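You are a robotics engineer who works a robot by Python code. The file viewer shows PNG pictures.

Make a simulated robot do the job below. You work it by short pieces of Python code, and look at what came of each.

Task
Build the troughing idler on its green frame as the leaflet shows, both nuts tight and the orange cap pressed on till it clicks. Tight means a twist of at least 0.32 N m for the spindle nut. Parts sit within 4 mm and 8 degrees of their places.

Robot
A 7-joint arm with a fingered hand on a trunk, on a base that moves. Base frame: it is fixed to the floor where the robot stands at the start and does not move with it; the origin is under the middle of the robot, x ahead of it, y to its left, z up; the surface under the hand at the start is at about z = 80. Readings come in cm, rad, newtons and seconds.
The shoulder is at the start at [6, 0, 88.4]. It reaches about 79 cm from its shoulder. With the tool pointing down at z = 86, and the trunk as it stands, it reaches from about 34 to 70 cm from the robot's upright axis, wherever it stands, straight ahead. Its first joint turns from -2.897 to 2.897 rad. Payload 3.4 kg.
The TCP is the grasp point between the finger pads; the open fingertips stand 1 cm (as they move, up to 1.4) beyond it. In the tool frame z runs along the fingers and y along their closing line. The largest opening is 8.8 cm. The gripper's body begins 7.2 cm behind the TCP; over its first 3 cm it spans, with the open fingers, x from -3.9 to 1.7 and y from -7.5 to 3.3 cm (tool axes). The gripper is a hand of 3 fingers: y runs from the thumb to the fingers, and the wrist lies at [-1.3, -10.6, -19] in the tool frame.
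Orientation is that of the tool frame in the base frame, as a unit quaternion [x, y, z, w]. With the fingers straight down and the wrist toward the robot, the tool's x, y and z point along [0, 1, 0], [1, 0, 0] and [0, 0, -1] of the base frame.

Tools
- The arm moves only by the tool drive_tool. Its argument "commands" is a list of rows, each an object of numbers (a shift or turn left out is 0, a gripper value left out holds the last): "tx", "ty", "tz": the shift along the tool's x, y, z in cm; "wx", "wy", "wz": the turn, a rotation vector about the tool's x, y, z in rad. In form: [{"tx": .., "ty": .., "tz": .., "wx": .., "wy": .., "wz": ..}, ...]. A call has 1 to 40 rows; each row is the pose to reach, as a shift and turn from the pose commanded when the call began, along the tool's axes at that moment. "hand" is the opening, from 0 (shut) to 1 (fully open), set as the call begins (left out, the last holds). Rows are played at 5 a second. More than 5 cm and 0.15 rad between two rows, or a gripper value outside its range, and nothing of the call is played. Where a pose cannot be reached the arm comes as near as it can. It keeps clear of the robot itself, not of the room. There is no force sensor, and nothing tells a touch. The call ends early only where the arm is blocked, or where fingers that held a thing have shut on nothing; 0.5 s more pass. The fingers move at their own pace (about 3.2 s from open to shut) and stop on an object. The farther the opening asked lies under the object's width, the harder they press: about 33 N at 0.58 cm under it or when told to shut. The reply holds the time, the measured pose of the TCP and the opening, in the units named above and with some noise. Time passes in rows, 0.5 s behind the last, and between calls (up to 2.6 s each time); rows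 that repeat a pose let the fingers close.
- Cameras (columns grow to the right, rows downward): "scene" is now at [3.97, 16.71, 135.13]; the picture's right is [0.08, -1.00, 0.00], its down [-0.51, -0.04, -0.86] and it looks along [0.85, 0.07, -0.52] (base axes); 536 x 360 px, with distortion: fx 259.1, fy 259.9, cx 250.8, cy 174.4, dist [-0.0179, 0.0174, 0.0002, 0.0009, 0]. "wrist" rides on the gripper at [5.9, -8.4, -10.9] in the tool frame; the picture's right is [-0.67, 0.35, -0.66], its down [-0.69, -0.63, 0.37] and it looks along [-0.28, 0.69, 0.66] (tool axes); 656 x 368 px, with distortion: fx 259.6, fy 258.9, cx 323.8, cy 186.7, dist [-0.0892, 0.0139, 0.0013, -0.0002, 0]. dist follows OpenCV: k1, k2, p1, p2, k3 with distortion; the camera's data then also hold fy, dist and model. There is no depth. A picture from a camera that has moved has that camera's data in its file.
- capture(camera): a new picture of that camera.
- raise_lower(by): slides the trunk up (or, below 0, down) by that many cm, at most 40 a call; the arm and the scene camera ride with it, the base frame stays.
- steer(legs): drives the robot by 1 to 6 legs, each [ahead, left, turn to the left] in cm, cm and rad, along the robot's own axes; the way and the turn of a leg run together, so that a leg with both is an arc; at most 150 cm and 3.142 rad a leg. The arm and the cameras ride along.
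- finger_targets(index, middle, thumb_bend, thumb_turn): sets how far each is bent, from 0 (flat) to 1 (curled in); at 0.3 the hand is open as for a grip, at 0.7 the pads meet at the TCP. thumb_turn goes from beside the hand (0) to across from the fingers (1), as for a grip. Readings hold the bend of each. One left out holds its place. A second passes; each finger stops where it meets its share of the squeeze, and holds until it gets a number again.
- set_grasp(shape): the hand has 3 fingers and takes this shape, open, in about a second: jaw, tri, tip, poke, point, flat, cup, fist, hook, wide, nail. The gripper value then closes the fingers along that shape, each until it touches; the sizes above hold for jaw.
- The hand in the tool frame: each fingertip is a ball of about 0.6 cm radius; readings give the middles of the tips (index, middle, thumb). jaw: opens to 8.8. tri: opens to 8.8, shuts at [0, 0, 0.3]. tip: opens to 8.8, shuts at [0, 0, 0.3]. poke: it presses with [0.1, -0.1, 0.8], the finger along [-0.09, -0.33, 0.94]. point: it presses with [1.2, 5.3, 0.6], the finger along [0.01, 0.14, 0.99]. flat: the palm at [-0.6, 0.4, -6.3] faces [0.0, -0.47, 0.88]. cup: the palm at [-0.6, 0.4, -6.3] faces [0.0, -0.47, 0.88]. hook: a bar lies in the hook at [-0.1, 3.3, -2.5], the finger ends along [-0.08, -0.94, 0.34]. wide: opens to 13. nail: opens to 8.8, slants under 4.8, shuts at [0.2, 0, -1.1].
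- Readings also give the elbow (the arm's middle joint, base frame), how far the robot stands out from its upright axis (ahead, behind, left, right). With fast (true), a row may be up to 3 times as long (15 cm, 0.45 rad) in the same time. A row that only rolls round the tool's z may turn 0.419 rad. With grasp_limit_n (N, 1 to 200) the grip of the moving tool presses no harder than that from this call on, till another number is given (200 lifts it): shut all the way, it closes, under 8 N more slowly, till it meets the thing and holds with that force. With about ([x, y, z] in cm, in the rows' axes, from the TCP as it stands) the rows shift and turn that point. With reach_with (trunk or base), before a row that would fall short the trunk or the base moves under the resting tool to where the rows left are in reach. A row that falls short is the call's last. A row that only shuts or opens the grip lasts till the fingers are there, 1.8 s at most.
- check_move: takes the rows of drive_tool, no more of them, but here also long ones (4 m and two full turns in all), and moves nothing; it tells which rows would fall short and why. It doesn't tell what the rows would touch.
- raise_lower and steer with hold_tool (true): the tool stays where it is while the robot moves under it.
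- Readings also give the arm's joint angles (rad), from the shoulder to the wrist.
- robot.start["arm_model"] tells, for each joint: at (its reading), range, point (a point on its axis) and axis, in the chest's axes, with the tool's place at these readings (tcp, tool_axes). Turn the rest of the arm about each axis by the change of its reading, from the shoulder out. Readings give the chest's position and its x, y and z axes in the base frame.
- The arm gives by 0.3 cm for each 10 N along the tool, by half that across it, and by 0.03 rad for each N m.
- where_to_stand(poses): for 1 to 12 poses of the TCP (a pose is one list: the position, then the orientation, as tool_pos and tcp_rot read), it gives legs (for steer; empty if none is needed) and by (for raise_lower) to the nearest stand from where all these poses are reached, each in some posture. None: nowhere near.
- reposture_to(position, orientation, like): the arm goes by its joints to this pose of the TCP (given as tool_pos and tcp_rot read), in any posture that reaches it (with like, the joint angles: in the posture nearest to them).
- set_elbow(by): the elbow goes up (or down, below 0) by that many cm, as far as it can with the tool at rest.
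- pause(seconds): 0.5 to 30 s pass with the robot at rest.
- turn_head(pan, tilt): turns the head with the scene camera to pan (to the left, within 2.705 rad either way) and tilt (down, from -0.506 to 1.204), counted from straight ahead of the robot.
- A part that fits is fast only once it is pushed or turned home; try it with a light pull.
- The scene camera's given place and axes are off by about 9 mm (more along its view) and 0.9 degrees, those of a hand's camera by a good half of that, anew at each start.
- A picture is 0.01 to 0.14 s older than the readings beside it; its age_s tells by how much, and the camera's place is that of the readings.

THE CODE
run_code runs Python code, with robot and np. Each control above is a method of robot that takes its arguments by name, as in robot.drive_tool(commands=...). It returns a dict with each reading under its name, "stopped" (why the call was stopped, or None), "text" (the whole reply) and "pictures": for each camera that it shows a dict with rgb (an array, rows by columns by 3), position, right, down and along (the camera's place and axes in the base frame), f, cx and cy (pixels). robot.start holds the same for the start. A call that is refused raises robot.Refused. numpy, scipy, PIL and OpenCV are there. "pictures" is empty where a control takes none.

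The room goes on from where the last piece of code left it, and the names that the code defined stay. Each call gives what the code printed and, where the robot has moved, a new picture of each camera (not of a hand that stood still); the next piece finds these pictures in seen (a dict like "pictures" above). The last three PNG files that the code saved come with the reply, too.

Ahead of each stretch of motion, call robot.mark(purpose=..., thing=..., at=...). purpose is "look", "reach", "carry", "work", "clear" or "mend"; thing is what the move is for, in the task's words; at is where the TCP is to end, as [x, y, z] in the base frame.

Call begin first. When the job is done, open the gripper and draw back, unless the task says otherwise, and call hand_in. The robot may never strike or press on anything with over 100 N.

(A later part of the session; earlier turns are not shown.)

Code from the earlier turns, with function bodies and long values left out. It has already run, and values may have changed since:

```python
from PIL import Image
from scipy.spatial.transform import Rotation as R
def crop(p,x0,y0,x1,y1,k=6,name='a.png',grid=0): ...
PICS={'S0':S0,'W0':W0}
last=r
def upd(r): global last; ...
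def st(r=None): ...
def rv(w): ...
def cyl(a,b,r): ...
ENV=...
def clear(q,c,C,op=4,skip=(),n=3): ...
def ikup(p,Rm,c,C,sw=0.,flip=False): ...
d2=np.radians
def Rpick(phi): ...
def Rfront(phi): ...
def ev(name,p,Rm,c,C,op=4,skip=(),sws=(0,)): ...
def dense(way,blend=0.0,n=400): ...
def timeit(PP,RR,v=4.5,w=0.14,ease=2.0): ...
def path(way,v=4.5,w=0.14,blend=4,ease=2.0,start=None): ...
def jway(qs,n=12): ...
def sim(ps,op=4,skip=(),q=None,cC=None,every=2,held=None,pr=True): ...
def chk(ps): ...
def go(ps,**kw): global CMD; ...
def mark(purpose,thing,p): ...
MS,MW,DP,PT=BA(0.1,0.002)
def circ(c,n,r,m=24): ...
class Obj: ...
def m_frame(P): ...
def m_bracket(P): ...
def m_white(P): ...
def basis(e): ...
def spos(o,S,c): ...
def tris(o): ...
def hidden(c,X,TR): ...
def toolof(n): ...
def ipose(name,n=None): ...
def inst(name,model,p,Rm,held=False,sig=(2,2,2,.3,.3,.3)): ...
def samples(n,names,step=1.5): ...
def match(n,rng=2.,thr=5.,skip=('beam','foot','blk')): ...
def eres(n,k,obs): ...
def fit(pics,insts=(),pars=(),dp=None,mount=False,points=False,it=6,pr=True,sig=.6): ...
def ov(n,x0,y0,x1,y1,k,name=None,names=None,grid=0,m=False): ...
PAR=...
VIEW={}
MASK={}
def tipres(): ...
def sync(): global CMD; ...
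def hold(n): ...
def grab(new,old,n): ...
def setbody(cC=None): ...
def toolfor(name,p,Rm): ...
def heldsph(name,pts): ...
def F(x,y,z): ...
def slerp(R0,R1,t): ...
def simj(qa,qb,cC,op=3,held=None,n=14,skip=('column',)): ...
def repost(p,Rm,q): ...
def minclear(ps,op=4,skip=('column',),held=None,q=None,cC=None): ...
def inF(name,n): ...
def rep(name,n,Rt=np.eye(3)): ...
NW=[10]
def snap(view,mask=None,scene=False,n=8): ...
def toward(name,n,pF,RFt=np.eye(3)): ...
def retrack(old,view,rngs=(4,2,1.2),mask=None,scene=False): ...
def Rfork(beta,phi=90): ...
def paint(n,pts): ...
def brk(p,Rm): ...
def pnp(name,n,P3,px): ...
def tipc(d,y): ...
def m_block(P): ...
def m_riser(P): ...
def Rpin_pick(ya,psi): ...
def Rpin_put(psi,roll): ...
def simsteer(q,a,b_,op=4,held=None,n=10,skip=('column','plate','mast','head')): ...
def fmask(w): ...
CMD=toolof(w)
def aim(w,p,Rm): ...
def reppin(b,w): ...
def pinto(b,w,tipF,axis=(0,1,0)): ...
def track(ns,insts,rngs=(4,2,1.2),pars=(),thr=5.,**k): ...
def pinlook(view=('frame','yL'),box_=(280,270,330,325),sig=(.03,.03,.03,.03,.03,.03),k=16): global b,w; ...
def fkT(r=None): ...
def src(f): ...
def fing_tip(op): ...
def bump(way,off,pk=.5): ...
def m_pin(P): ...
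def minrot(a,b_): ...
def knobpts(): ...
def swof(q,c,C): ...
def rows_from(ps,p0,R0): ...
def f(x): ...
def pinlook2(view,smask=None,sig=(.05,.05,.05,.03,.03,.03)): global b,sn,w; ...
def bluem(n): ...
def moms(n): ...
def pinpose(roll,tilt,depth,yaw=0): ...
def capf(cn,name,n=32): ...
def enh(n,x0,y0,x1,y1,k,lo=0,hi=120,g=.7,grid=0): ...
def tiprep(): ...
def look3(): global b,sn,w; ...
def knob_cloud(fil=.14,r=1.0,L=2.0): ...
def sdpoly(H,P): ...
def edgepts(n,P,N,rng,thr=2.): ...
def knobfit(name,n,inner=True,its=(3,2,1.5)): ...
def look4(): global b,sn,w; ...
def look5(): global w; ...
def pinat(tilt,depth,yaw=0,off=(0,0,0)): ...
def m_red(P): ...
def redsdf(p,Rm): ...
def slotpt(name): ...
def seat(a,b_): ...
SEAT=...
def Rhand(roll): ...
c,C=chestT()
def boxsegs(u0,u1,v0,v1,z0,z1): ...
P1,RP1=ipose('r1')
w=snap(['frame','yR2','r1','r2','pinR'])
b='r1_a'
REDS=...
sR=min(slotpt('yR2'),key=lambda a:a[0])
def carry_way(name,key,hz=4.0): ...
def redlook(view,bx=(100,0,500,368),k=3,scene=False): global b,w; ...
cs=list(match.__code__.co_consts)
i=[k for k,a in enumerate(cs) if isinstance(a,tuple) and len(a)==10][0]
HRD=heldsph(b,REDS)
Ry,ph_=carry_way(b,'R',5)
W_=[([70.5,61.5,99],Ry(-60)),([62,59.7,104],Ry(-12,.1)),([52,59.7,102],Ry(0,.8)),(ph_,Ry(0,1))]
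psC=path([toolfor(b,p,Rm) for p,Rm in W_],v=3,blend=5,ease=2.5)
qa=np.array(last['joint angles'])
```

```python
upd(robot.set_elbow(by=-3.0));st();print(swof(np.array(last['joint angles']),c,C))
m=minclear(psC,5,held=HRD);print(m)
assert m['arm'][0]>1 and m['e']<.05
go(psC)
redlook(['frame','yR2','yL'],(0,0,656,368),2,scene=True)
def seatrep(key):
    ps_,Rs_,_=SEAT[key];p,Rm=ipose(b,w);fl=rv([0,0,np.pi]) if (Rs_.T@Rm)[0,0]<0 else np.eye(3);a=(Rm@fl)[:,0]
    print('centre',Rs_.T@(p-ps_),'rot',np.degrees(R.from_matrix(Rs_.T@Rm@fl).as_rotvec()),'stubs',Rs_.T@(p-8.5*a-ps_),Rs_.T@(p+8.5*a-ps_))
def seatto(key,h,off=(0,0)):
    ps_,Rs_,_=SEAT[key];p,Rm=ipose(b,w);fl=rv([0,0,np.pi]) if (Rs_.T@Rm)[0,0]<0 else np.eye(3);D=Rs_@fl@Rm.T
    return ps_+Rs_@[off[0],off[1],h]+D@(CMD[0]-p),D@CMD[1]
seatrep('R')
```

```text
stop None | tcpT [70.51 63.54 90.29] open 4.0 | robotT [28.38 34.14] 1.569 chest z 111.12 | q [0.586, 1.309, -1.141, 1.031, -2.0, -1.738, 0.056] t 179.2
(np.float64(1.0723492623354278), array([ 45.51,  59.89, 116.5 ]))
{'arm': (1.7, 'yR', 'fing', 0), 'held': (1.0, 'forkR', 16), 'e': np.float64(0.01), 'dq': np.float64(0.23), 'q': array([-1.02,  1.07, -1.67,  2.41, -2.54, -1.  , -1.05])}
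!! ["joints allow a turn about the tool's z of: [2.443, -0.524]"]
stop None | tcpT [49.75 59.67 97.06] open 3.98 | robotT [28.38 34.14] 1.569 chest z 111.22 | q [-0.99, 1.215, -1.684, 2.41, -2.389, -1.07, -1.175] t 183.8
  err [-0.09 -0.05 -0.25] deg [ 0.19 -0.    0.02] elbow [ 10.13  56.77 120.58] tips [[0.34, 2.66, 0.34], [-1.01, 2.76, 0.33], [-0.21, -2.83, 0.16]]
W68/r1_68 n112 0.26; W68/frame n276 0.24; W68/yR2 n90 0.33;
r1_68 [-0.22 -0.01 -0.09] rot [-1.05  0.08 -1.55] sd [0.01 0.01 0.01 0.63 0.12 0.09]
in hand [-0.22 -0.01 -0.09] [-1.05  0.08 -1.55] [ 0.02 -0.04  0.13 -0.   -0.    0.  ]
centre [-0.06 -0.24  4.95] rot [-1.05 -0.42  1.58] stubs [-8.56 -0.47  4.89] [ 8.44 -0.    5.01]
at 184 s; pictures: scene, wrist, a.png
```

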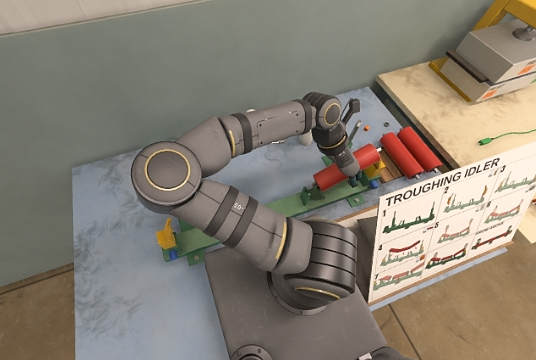

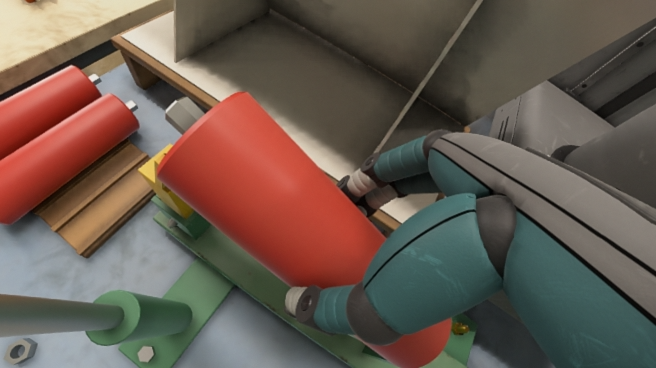

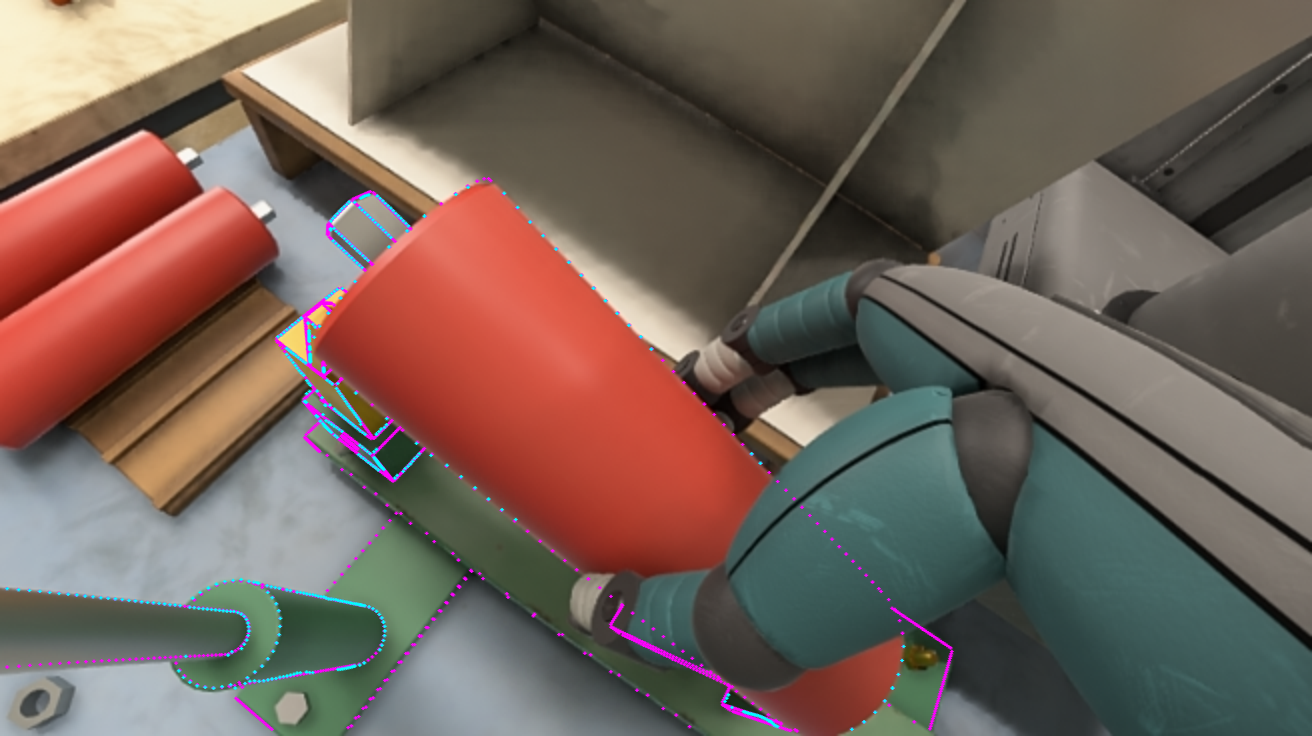

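```python
sn='S%d'%NW[0];VIEW[sn]=[b,'frame','yR2','yL','r2','r3'];VIEW[w]+=['r2','r3']
MASK[sn]=[[(130,170),(150,143),(210,118),(305,92),(360,95),(362,170),(345,178),(315,150),(305,135),(240,152),(205,185),(290,218),(360,230),(400,360),(228,360),(204,250),(135,200)],[(376,196),(536,140),(536,360),(366,360)]]
track([w,sn],[b],(2,1.2,1.2),thr=4);seatrep('R');print(DP[w],DP[sn])
ov(sn,295,125,405,215,10,'b.png',m=True)
```

```text
W68/r1_68 n123 0.34; W68/frame n294 0.29; W68/yR2 n81 0.55; W68/r2 n98 0.25; W68/r3 n44 0.22; S68/r1_68 n52 0.64; S68/frame n77 0.15; S68/yR2 n18 0.24; S68/yL n41 0.10; S68/r2 n71 0.38; S68/r3 n68 0.32;
r1_68 [-0.22  0.01 -0.07] rot [-1.14 -0.14 -1.43] sd [0.01 0.01 0.01 0.64 0.12 0.09]
W68/r1_68 n124 0.35; W68/frame n274 0.27; W68/yR2 n74 0.49; W68/r2 n98 0.22; W68/r3 n46 0.25; S68/r1_68 n47 0.62; S68/frame n78 0.14; S68/yR2 n18 0.24; S68/yL n40 0.11; S68/r2 n71 0.38; S68/r3 n68 0.32;
r1_68 [-0.22  0.01 -0.06] rot [-1.16 -0.15 -1.42] sd [0.01 0.01 0.01 0.64 0.11 0.09]
centre [-0.12 -0.2   4.84] rot [-1.28 -0.13  1.22] stubs [-8.62 -0.38  4.82] [ 8.38 -0.01  4.86]
[ 0.03  0.01  0.03 -0.    0.   -0.  ] [-0.    0.01  0.05 -0.    0.    0.  ]
at 184 s; pictures: b.png
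```

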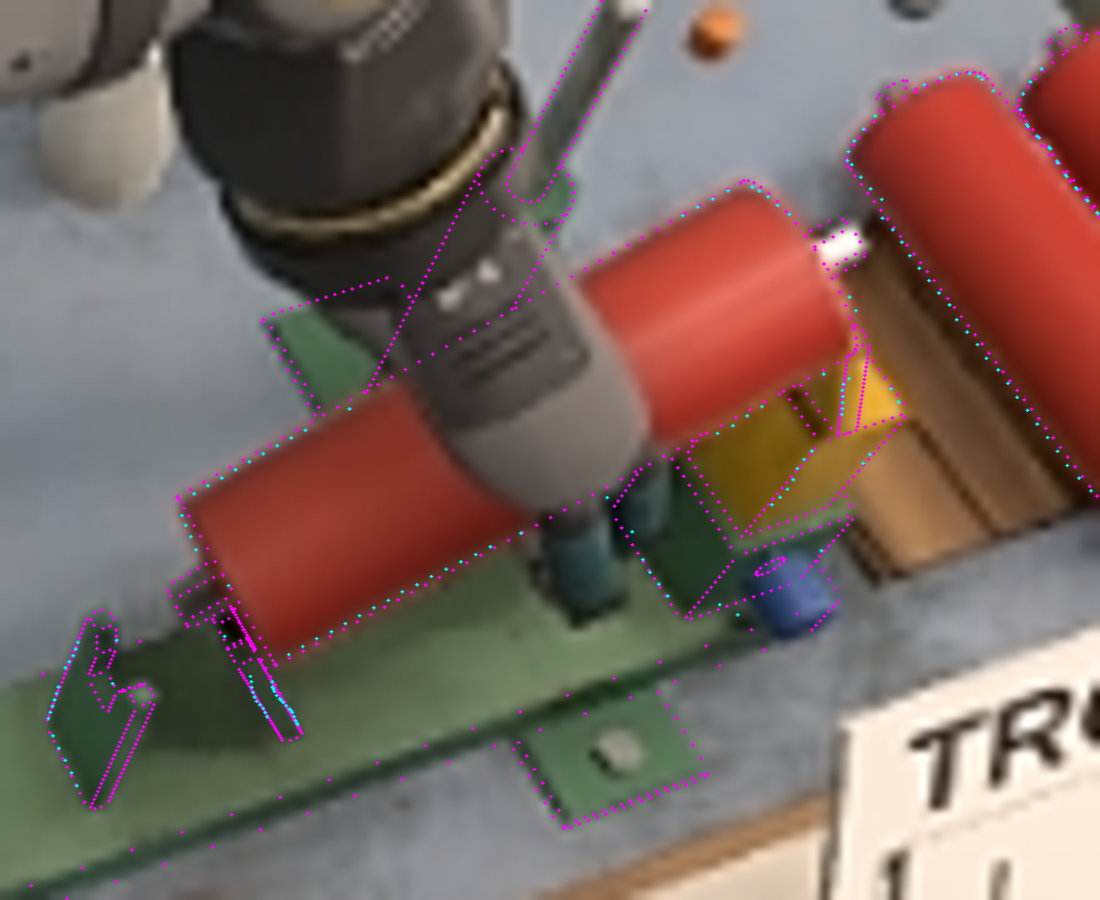

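```python
go(path([seatto('R',4.3,(0,.04)),seatto('R',2.5,(0,.04))],v=.6,blend=.5,ease=1.5))
redlook(['frame','yR2','r2','r3'],(120,60,300,240),5,scene=True);seatrep('R')
sm=MASK[sn];sn='S%d'%NW[0];MASK[sn]=sm;VIEW[sn]=['frame','yR2','yL'];track([sn],[],(2,1.2));VIEW[sn]+=[b]
Image.fromarray(np.hstack([crop(PICS[sn],300,165,345,210,16,None),ov(sn,300,165,345,210,16)])).save('b.png')
```

```text
!! ["joints allow a turn about the tool's z of: [2.443, -0.524]"]
stop None | tcpT [50.84 59.89 95.25] open 3.93 | robotT [28.38 34.14] 1.569 chest z 111.22 | q [-0.925, 1.203, -1.606, 2.403, -2.33, -1.004, -1.178] t 185.2
  err [-0.1  -0.05  0.  ] deg [-0.27  0.15 -0.05] elbow [ 11.38  57.52 120.66] tips [[0.34, 2.66, 0.34], [-1.01, 2.76, 0.33], [-0.11, -2.82, 0.3]]
W69/r1_69 n96 0.26; W69/frame n251 0.24; W69/yR2 n50 0.30; W69/r2 n93 0.20; W69/r3 n41 0.30;
r1_69 [-0.21 -0.05 -0.08] rot [-0.29  0.56  0.23] sd [0.01 0.01 0.01 0.73 0.11 0.11]
in hand [-0.21 -0.05 -0.08] [-0.29  0.56  0.23] [ 0.1  -0.03  0.08 -0.    0.    0.  ]
centre [-0.04  0.12  2.66] rot [-0.73 -0.52 -0.2 ] stubs [-8.54  0.14  2.59] [8.46 0.09 2.74]
S69/frame n59 0.17; S69/yR2 n24 0.48; S69/yL n41 0.10;
at 185 s; pictures: scene, wrist, a.png, b.png
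```

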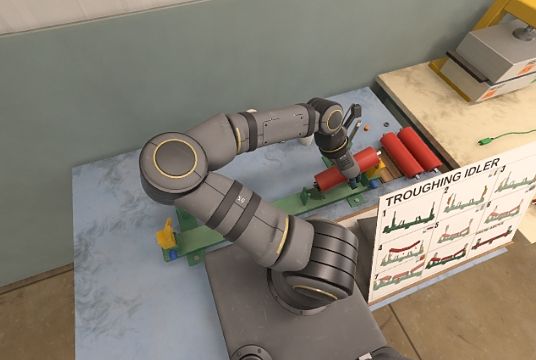

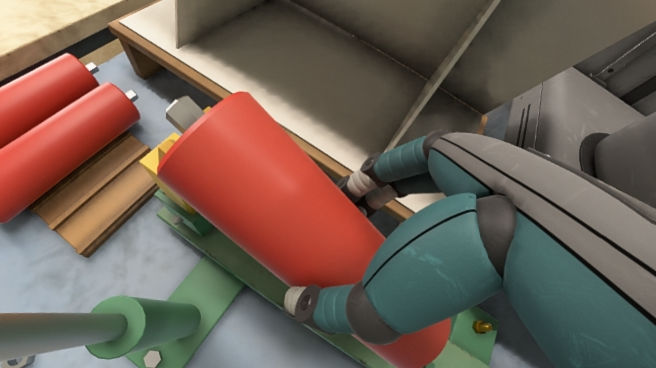

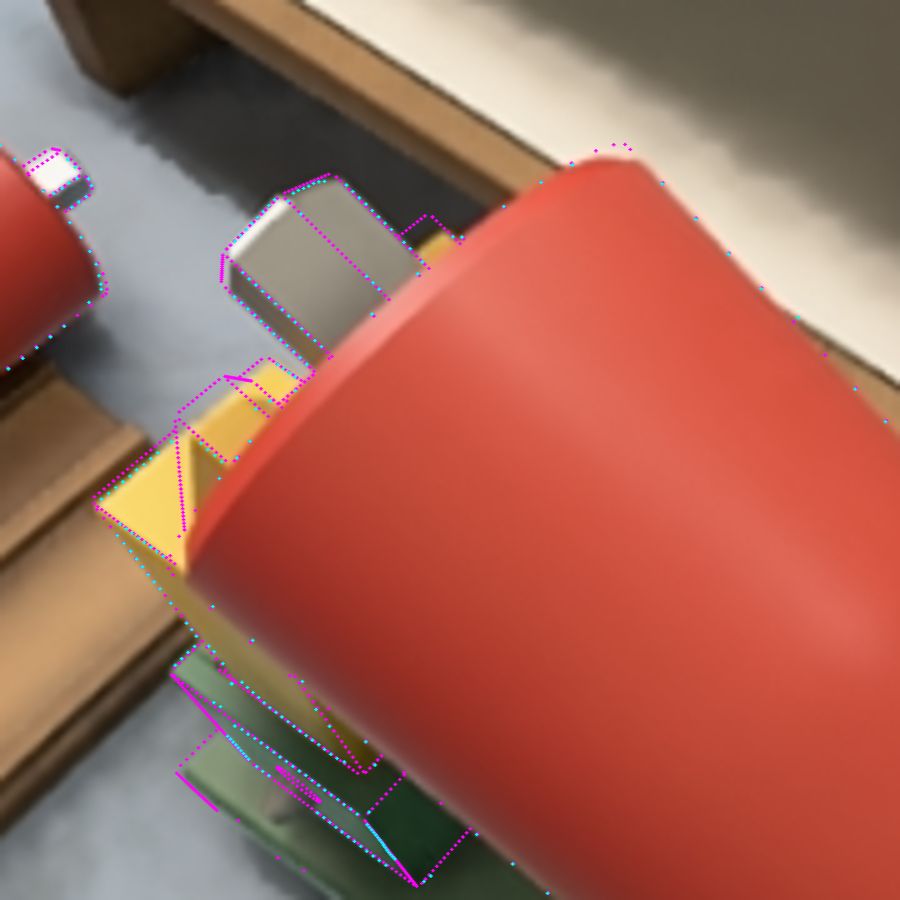

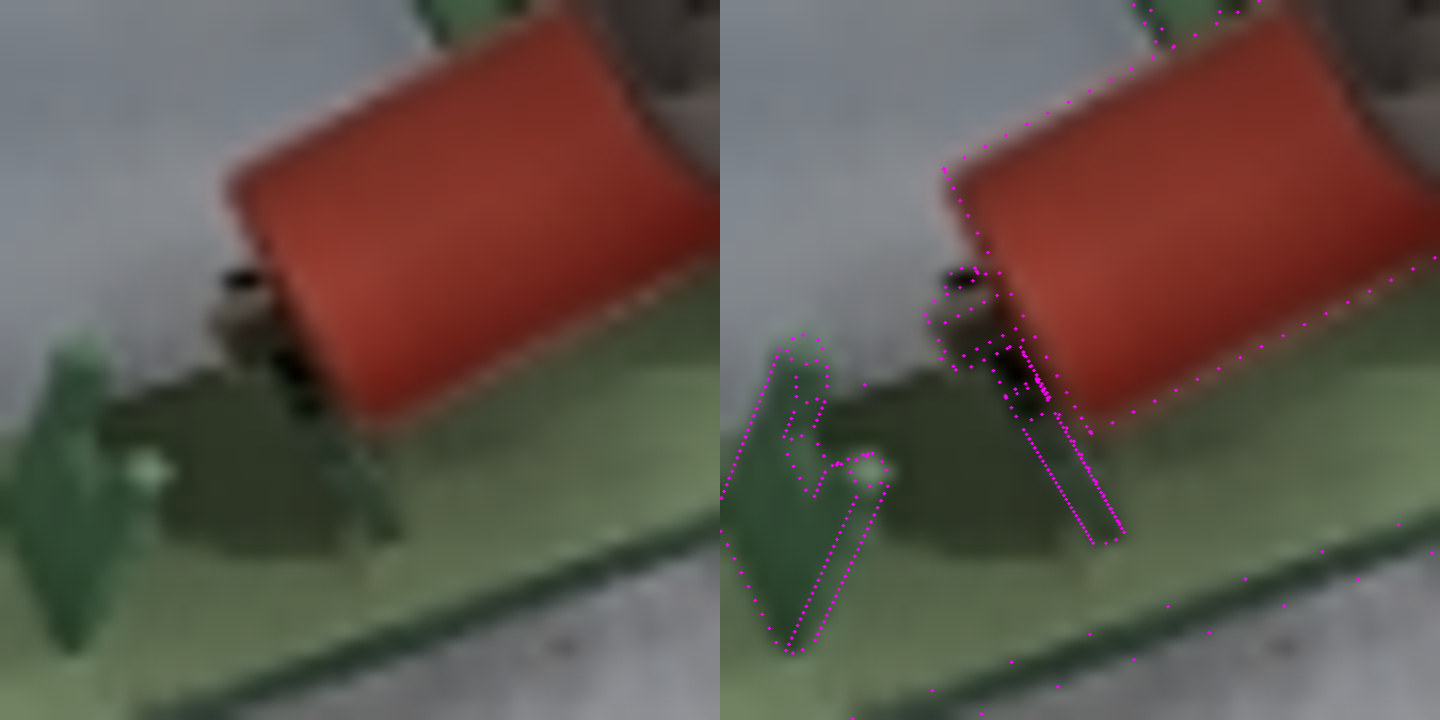

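```python
go(path([seatto('R',2.0,(-.06,.04)),seatto('R',-.2,(-.06,.04))],v=.45,blend=.3,ease=1.5))
redlook(['frame','yR2','r2','r3'],(120,60,300,240),5,scene=True);seatrep('R')
sn='S%d'%NW[0];MASK[sn]=sm;VIEW[sn]=['frame','yR2','yL'];track([sn],[],(2,1.2));VIEW[sn]+=[b]
Image.fromarray(np.hstack([crop(PICS[sn],300,135,395,210,8,None),ov(sn,300,135,395,210,8)])).save('b.png')
```

```text
!! ["joints allow a turn about the tool's z of: [2.618, -0.524]"]
stop None | tcpT [51.95 59.83 92.92] open 3.93 | robotT [28.38 34.14] 1.569 chest z 111.17 | q [-0.84, 1.187, -1.508, 2.396, -2.258, -0.908, -1.213] t 187.1
  err [-0.19 -0.04  0.28] deg [-0.07 -0.21  0.13] elbow [ 12.57  59.21 120.76] tips [[0.34, 2.66, 0.34], [-1.01, 2.76, 0.33], [-0.06, -2.88, 0.24]]
W70/r1_70 n67 0.26; W70/frame n209 0.34; W70/yR2 n162 0.38; W70/r2 n87 0.24; W70/r3 n39 0.28;
r1_70 [-0.3  -0.08 -0.15] rot [ 0.89  0.28 -0.49] sd [0.01 0.01 0.01 2.54 0.12 0.14]
in hand [-0.3  -0.08 -0.15] [ 0.89  0.28 -0.49] [ 0.12 -0.08  0.23 -0.    0.01 -0.  ]
centre [0.08 0.05 0.15] rot [ 1.24 -0.36  0.37] stubs [-8.42  0.    0.1 ] [8.58 0.11 0.21]
S70/frame n54 0.15; S70/yR2 n25 0.54; S70/yL n35 0.11;
at 187 s; pictures: scene, wrist, a.png, b.png
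```

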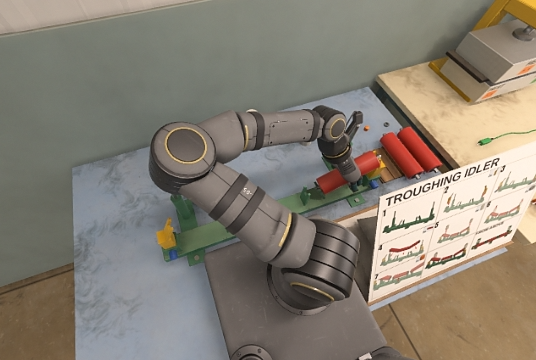

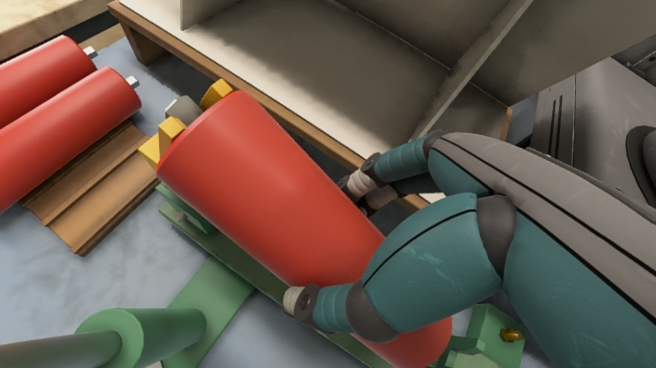

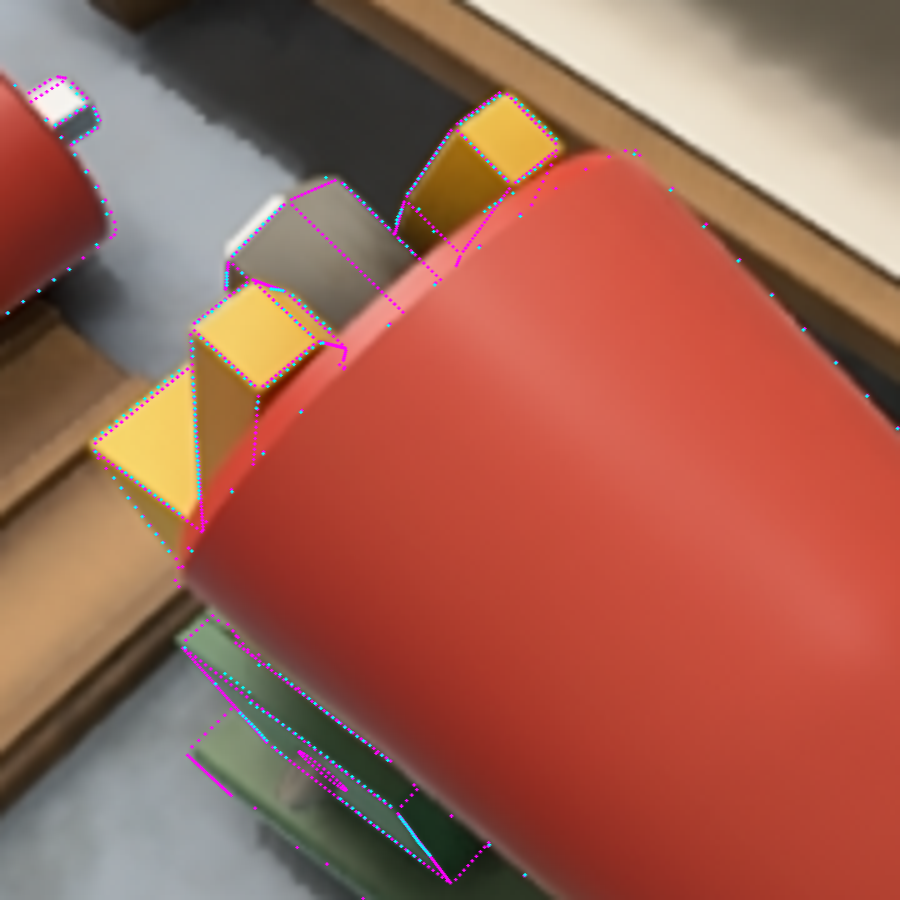

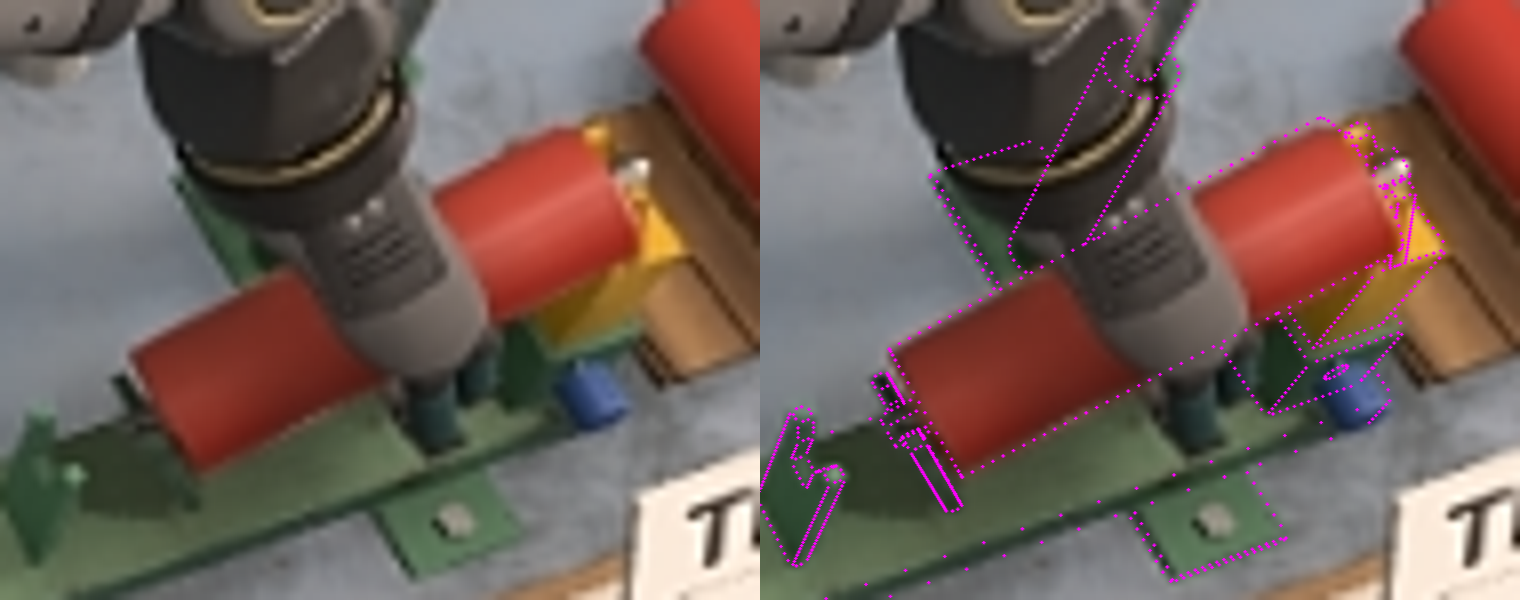

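```python
mark('clear','first red roller',SEAT['R'][0]+[-3,0,8])
go([(CMD[0]+SEAT['R'][1][:,2]*.2,CMD[1])]*4,hand=.7)
w=snap(['frame','yR2','r2','r3','rR'],scene=True);inst('rR','red',SEAT['R'][0],SEAT['R'][1],False,sig=(.5,.1,.5,.1,.03,.02));b='rR'
sn='S%d'%NW[0];MASK[sn]=sm;VIEW[sn]=['frame','yR2','yL','rR'];track([w,sn],['rR','yR2'],(5,3,2,1.2));seatrep('R');ov(w,120,60,300,240,5,'a.png',m=True)
ENV['rR']=redsdf(*ipose('rR'))
for k_ in ('r2','r3'):
  for roll in (0,8):
    for pitch in (0,):
      for sw in (.5,.7,.9,1.1):
        Rm=rv([0,0,np.pi/2])@Rhand(roll);out=[]
        for dz in (0,8):
            q,L=ikup(ipose(k_)[0]+[0,0,dz],Rm,c,C,sw,True);out.append(q[4:])
        q,L=ikup(ipose(k_)[0],Rm,c,C,sw,True);print(k_,roll,sw,round(L,1),out,clear(q,c,C,5.6,('column',k_,'cradle'),2))
```

```text
!! ["joints allow a turn about the tool's z of: [2.618, -0.524]"]
stop None | tcpT [51.94 59.87 92.88] open 6.23 | robotT [28.38 34.14] 1.569 chest z 111.15 | q [-0.841, 1.189, -1.508, 2.396, -2.258, -0.911, -1.211] t 188.5
  err [-0.11 -0.    0.05] deg [-0.16 -0.22 -0.  ] elbow [ 12.57  59.21 120.76] tips [[0.44, 3.57, 0.29], [-0.9, 3.76, 0.27], [0.01, -3.76, 0.24]]
W71/frame n310 0.51; W71/yR2 n195 0.17; W71/r2 n86 0.33; W71/r3 n39 0.67; W71/rR n48 0.12; S71/frame n54 0.08; S71/yR2 n13 0.15; S71/yL n44 0.09; S71/rR n37 0.54;
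rR [51.72 59.8  92.8 ] rot [-2.42  0.39 -1.13] sd [0.09 0.01 0.07 1.07 0.36 0.56]
yR2 [62.02 59.7  83.26] rot [-0.35 -0.04  0.4 ] sd [0.02 0.02 0.02 0.1  0.07 0.11]
centre [-0.08  0.08  0.04] rot [-2.67  0.38  0.  ] stubs [-8.58  0.08  0.09] [ 8.42  0.08 -0.02]
r2 0 0.5 44.9 [array([-2.63, -0.13, -2.88]), array([-2.71, -0.28, -2.86])] [(0.2, 'r3', 'fing'), (2.3, 'table', 'tip')]
r2 0 0.7 44.9 [array([-1.99, -0.23,  2.91]), array([-2.24, -0.37,  3.09])] [(0.2, 'r3', 'fing'), (2.3, 'table', 'tip')]
r2 0 0.9 44.9 [array([-1.72, -0.36,  2.78]), array([-1.95, -0.48,  2.93])] [(0.2, 'r3', 'fing'), (2.3, 'table', 'tip')]
r2 0 1.1 44.9 [array([-1.55, -0.49,  2.76]), array([-1.74, -0.61,  2.86])] [(0.2, 'r3', 'fing'), (2.1, 'spR', 'fore')]
r2 8 0.5 47.1 [array([-2.58, -0.35, -2.96]), array([-2.65, -0.49, -2.93])] [(-0.5, 'r3', 'fing'), (1.9, 'table', 'tip')]
r2 8 0.7 47.1 [array([-2.2 , -0.43,  3.09]), array([-2.33, -0.57, -3.13])] [(-0.5, 'r3', 'fing'), (1.9, 'table', 'tip')]
r2 8 0.9 47.1 [array([-1.93, -0.54,  2.96]), array([-2.07, -0.67,  3.03])] [(-0.5, 'r3', 'fing'), (1.9, 'table', 'tip')]
r2 8 1.1 47.1 [array([-1.73, -0.66,  2.91]), array([-1.86, -0.79,  2.96])] [(-0.5, 'r3', 'fing'), (1.9, 'table', 'tip')]
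r3 0 0.5 51.0 [array([-2.78, -0.3 , -2.78]), array([-2.77, -0.43, -2.83])] [(0.0, 'cream', 'fing'), (0.3, 'r2', 'fing')]
r3 0 0.7 51.0 [array([-2.35, -0.35, -3.05]), array([-2.41, -0.48, -3.04])] [(0.0, 'cream', 'fing'), (0.3, 'r2', 'fing')]
r3 0 0.9 51.0 [array([-2.04, -0.44,  3.08]), array([-2.13, -0.57,  3.1 ])] [(0.0, 'cream', 'fing'), (0.3, 'r2', 'fing')]
r3 0 1.1 51.0 [array([-1.8 , -0.54,  3.  ]), array([-1.89, -0.66,  3.02])] [(0.0, 'cream', 'fing'), (0.3, 'r2', 'fing')]
r3 8 0.5 53.3 [array([-2.72, -0.54, -2.85]), array([-2.73, -0.66, -2.87])] [(-0.3, 'cream', 'fing'), (0.4, 'r2', 'tip')]
r3 8 0.7 53.3 [array([-2.42, -0.58, -2.99]), array([-2.46, -0.71, -3.  ])] [(-0.3, 'cream', 'fing'), (0.4, 'r2', 'tip')]
r3 8 0.9 53.3 [array([-2.16, -0.65, -3.09]), array([-2.21, -0.78, -3.09])] [(-0.3, 'cream', 'fing'), (0.4, 'r2', 'tip')]
r3 8 1.1 53.3 [array([-1.93, -0.73,  3.13]), array([-1.99, -0.86,  3.12])] [(-0.3, 'cream', 'fing'), (0.4, 'r2', 'tip')]
at 189 s; pictures: scene, wrist, a.png
```

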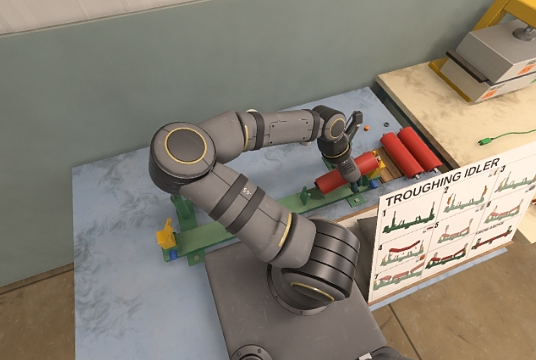

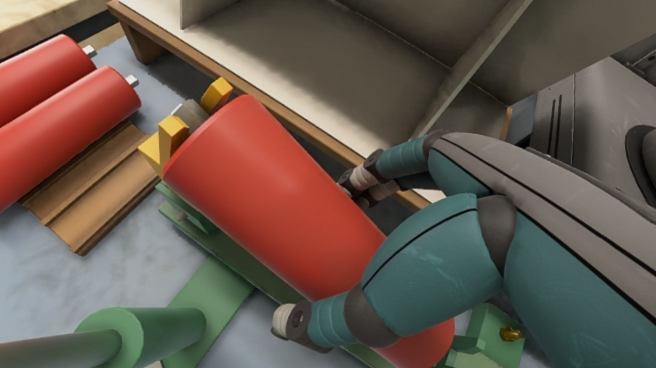

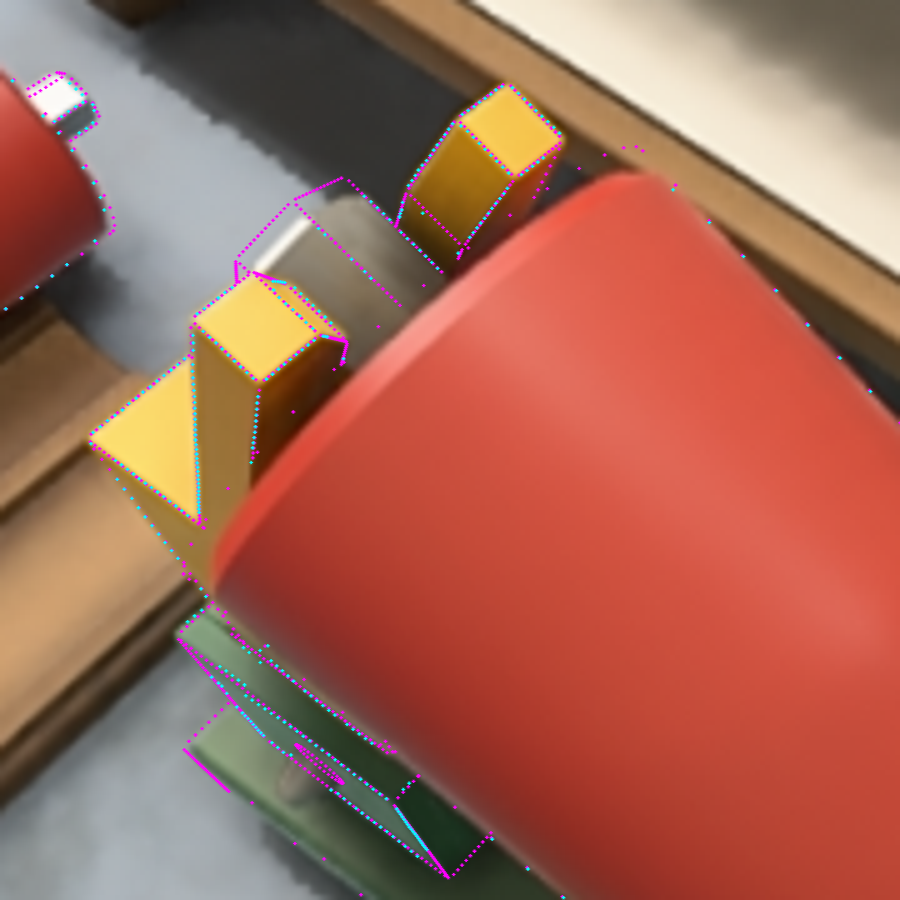

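```python
sR=min(slotpt('yR2'),key=lambda a:a[0]);SEAT['R']=seat(F(PAR['fw_x'],0,PAR['fw_z']),sR);print(SEAT['R'][2])
inst('rR','red',SEAT['R'][0]-.3*SEAT['R'][1][:,0],SEAT['R'][1],False,sig=(.5,.1,.5,.1,.03,.02))
track([w,sn],['rR','yR2'],(4,3,2,1.2));seatrep('R');ov(w,120,60,480,368,3,'a.png',m=True);ENV['rR']=redsdf(*ipose('rR'))
P2,RP2=ipose('r2');Rg=rv([0,0,np.pi/2])@Rhand(-3);gp=P2-Rg@[-.15,0,.05];hov=gp+[0,0,5.5]
n_=SEAT['R'][1][:,2];p1=(CMD[0]+n_*5+[0,1,0],CMD[1])
way=[p1,([56,60.5,104],slerp(CMD[1],Rg,.3)),([70,62,102],slerp(CMD[1],Rg,.75)),(hov+[0,0,5],Rg),(hov,Rg)]
psA=path(way,v=4,blend=5);qe=sim(psA,6,('column',),every=1);print(swof(qe,c,C));chk(psA)
```

```text
17.027491141376878
W71/frame n308 0.50; W71/yR2 n205 0.17; W71/r2 n86 0.32; W71/r3 n39 0.67; W71/rR n56 0.29; S71/frame n59 0.08; S71/yR2 n17 0.15; S71/yL n44 0.10; S71/rR n40 0.73;
rR [51.51 59.78 92.66] rot [-2.02 -0.76 -0.63] sd [0.01 0.01 0.02 1.09 0.14 0.58]
yR2 [62.02 59.7  83.26] rot [-0.34 -0.04  0.37] sd [0.02 0.02 0.02 0.1  0.07 0.11]
centre [-0.26  0.04  0.02] rot [-2.1  -0.75  0.28] stubs [-8.76 -0.01 -0.09] [8.24 0.08 0.13]
0 [51.27 60.24 94.51] [-0.9   1.19 -1.58  2.4  -2.31 -0.97 -1.19] e0.0 dq0.07 [(-0.2, 'rR', 'tip'), (4.1, 'forkR', 'tip')] 
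1 [51.16 60.72 98.1 ] [-0.95  1.17 -1.71  2.37 -2.41 -1.04 -1.26] e0.0 dq0.13 [(1.2, 'rR', 'tip'), (5.5, 'yR', 'tip')] 
2 [ 52.68  60.7  100.36] [-0.92  1.13 -1.77  2.34 -2.48 -1.01 -1.4 ] e0.0 dq0.14 [(2.3, 'rR', 'tip'), (4.0, 'yR', 'tip')] 
3 [ 54.4   60.61 102.19] [-0.88  1.07 -1.81  2.31 -2.55 -0.97 -1.55] e0.0 dq0.15 [(3.1, 'rR', 'tip'), (3.8, 'yR', 'tip')] 
4 [ 56.39  60.62 103.34] [-0.83  1.01 -1.82  2.27 -2.59 -0.91 -1.69] e0.0 dq0.14 [(3.8, 'rR', 'tip'), (4.0, 'spR', 'tip')] 
5 [ 58.75  60.8  103.59] [-0.75  0.95 -1.78  2.23 -2.63 -0.82 -1.82] e0.0 dq0.13 [(3.5, 'spR', 'tip'), (4.4, 'yR', 'tip')] 
6 [ 61.36  61.07 103.23] [-0.64  0.88 -1.71  2.18 -2.65 -0.73 -1.95] e0.0 dq0.13 [(3.8, 'spR', 'tip'), (5.1, 'yR', 'tip')] 
7 [ 63.98  61.36 102.86] [-0.51  0.81 -1.62  2.12 -2.68 -0.64 -2.08] e0.0 dq0.13 [(5.0, 'spR', 'fing'), (5.0, 'yR', 'tip')] 
8 [ 66.6   61.64 102.49] [-0.38  0.75 -1.52  2.05 -2.71 -0.57 -2.21] e0.0 dq0.14 [(5.9, 'yR', 'tip'), (6.4, 'rR', 'tip')] 
9 [ 69.21  61.96 101.68] [-0.21  0.71 -1.38  1.98 -2.74 -0.5  -2.34] e0.0 dq0.16 [(7.3, 'yR', 'tip'), (7.4, 'rR', 'tip')] 
10 [71.8  62.38 99.93] [-0.02  0.69 -1.21  1.9  -2.74 -0.42 -2.49] e0.0 dq0.19 [(7.9, 'leaf', 'sh'), (8.3, 'yR', 'tip')] 
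11 [74.37 62.88 97.33] [ 0.19  0.72 -1.01  1.82 -2.73 -0.34 -2.64] e0.0 dq0.21 [(7.8, 'leaf', 'upper'), (8.0, 'spR', 'cam')] 
12 [76.5  63.31 94.25] [ 0.37  0.77 -0.84  1.73 -2.72 -0.27 -2.76] e0.0 dq0.18 [(7.0, 'leaf', 'upper'), (7.8, 'spR', 'cam')] 
13 [77.65 63.54 90.72] [ 0.48  0.85 -0.72  1.67 -2.71 -0.2  -2.83] e0.0 dq0.12 [(4.7, 'r2', 'tip'), (5.0, 'r3', 'tip')] 
14 [77.65 63.54 88.83] [ 0.51  0.89 -0.69  1.67 -2.69 -0.17 -2.83] e0.0 dq0.04 [(3.1, 'r2', 'tip'), (3.3, 'r3', 'tip')] 
(np.float64(0.5187080619819499), array([ 41.3 ,  58.4 , 125.57]))
every row is in reach
at 189 s; pictures: scene, wrist, a.png
```

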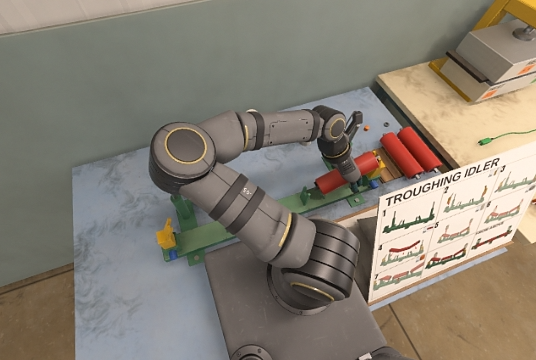

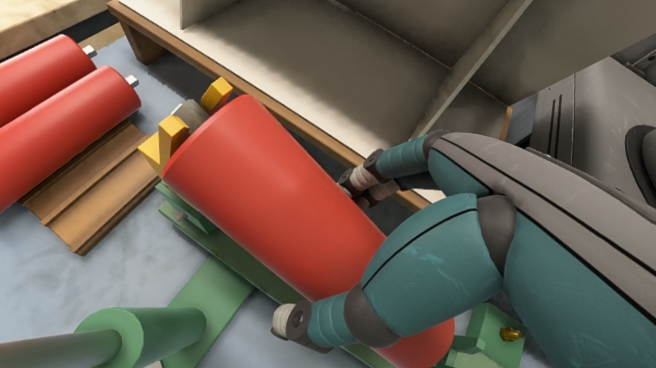

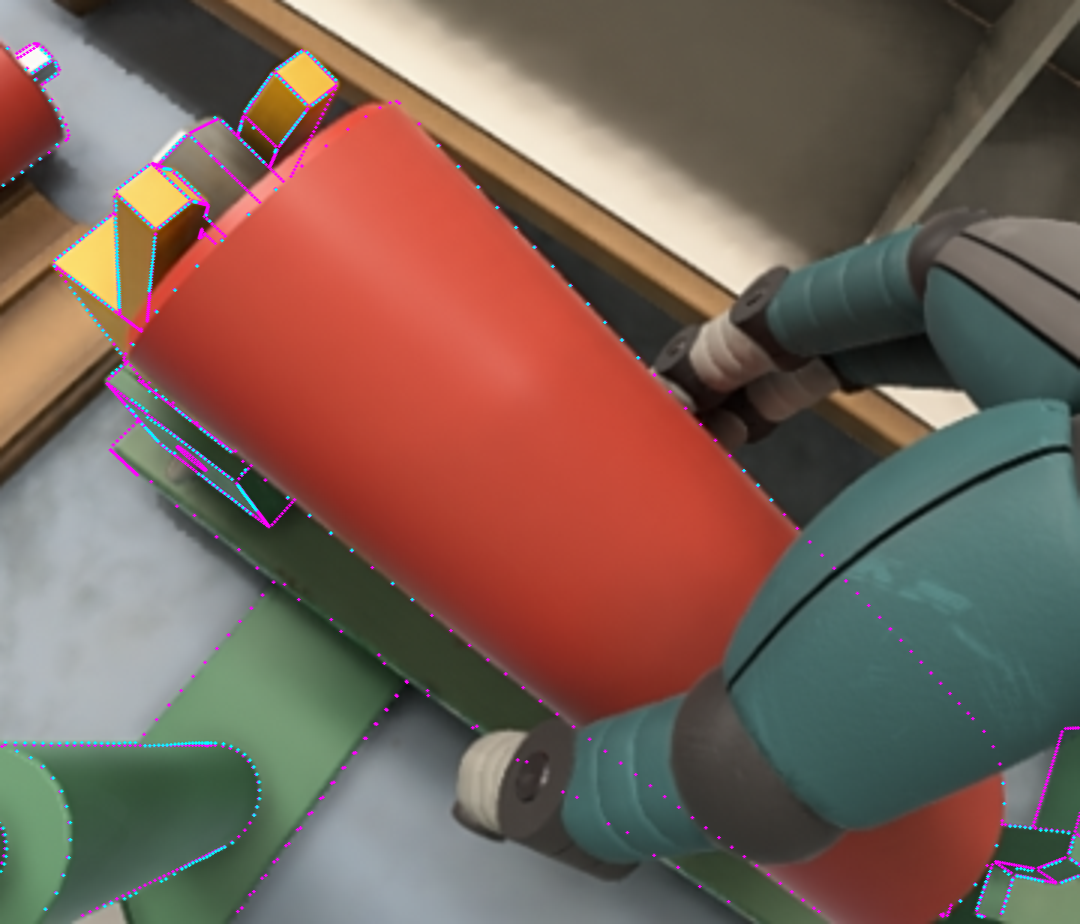

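```python
Rg=rv([0,0,np.pi/2])@Rhand(-3);gp=P2-Rg@[-.15,0,.05];hov=gp+[-.2,0,4.5]
p1=(CMD[0]-CMD[1][:,2]*6,CMD[1])
way=[p1,([56,60,104],slerp(CMD[1],Rg,.3)),([70,62,102],slerp(CMD[1],Rg,.75)),(hov+[0,0,5],Rg),(hov,Rg)]
psA=path(way,v=4,blend=4,ease=2.5);print(minclear(psA,6.2))
mark('reach','second red roller',gp)
go(psA);print(swof(np.array(last['joint angles']),c,C))
w=snap(['frame','yR2','r2','r3'],scene=True);sn='S%d'%NW[0];track([w],[],(4,2,1.2));print(DP[w]);ov(w,0,0,656,368,2,'a.png',m=True)
```

```text
{'arm': (0.7, 'rR', 'tip', 0), 'held': (99,), 'e': np.float64(0.0), 'dq': np.float64(0.21), 'q': array([ 0.51,  0.9 , -0.67,  1.67, -2.7 , -0.14, -2.82])}
!! ["joints allow a turn about the tool's z of: [1.396, -0.175]"]
stop None | tcpT [77.66 63.23 87.87] open 6.28 | robotT [28.38 34.14] 1.569 chest z 111.35 | q [0.49, 0.927, -0.712, 1.669, -2.513, -0.155, -2.978] t 192.7
  err [ 0.22 -0.31  0.04] deg [-0.07  0.02 -0.2 ] elbow [ 41.19  58.81 125.17] tips [[0.44, 3.57, 0.29], [-0.9, 3.76, 0.27], [0.01, -3.76, 0.24]]
(np.float64(0.5544094911414629), array([ 41.32,  59.06, 124.7 ]))
W72/r2 n129 0.29; W72/r3 n110 0.28;
[ 0.02 -0.14 -0.02 -0.   -0.    0.  ]
at 193 s; pictures: scene, wrist, a.png
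```

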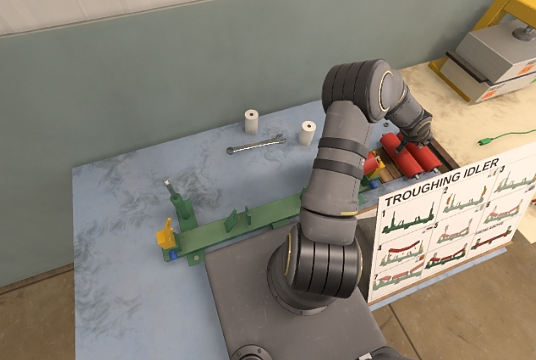

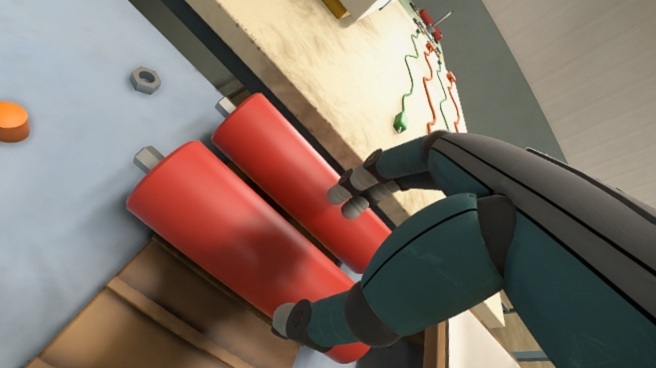

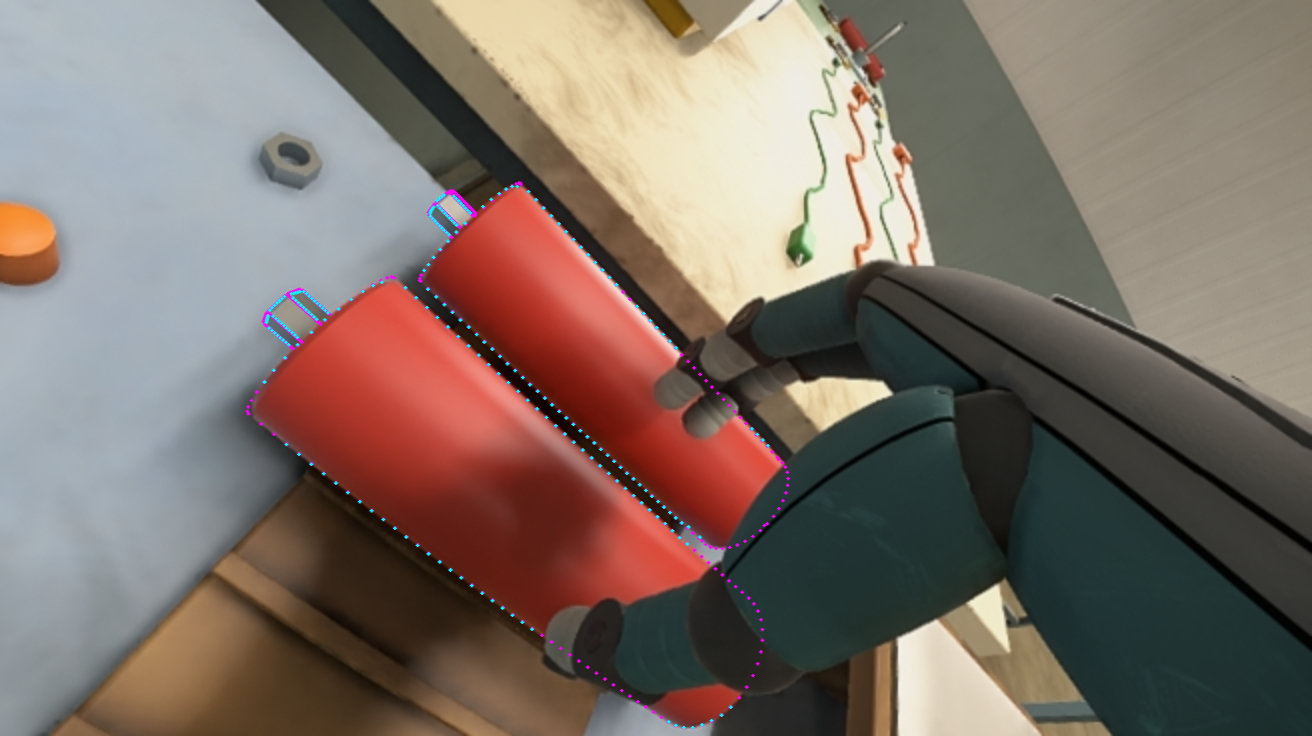

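```python
w72=w
gp=P2-Rg@[-.15,0.08,.1];tg=aim(w,gp,Rg)
psB=path([(tg[0]-2.8*Rg[:,2],tg[1]),tg],v=.8,ease=2,blend=1);print(len(psB),minclear(psB,5.8));chk(psB)
go(psB,hand=.655)
w=snap(['r2','r3']);track([w],[],(3,2,1.2));pt,Rt=toolof(w);print('roller in tool',Rt.T@(P2-pt));ov(w,100,0,500,368,3,'a.png',m=True)
```

```text
7 {'arm': (0.0, 'r2', 'tip', 5), 'held': (99,), 'e': np.float64(0.0), 'dq': np.float64(0.02), 'q': array([ 0.54,  1.02, -0.63,  1.63, -2.49, -0.07, -2.98])}
every row is in reach
!! ["joints allow a turn about the tool's z of: [1.396, -0.175]"]
stop None | tcpT [77.3  63.92 83.31] open 5.96 | robotT [28.38 34.14] 1.569 chest z 111.35 | q [0.543, 1.021, -0.628, 1.627, -2.492, -0.08, -2.971] t 194.6
  err [-0.04 -0.07 -0.1 ] deg [ 0.06  0.1  -0.04] elbow [ 42.45  59.55 122.46] tips [[0.49, 3.53, 0.36], [-0.9, 3.41, 0.35], [0.0, -3.51, 0.27]]
W73/r2 n122 0.36; W73/r3 n64 0.22;
roller in tool [-0.28  0.3   0.15]
at 195 s; pictures: scene, wrist, a.png
```

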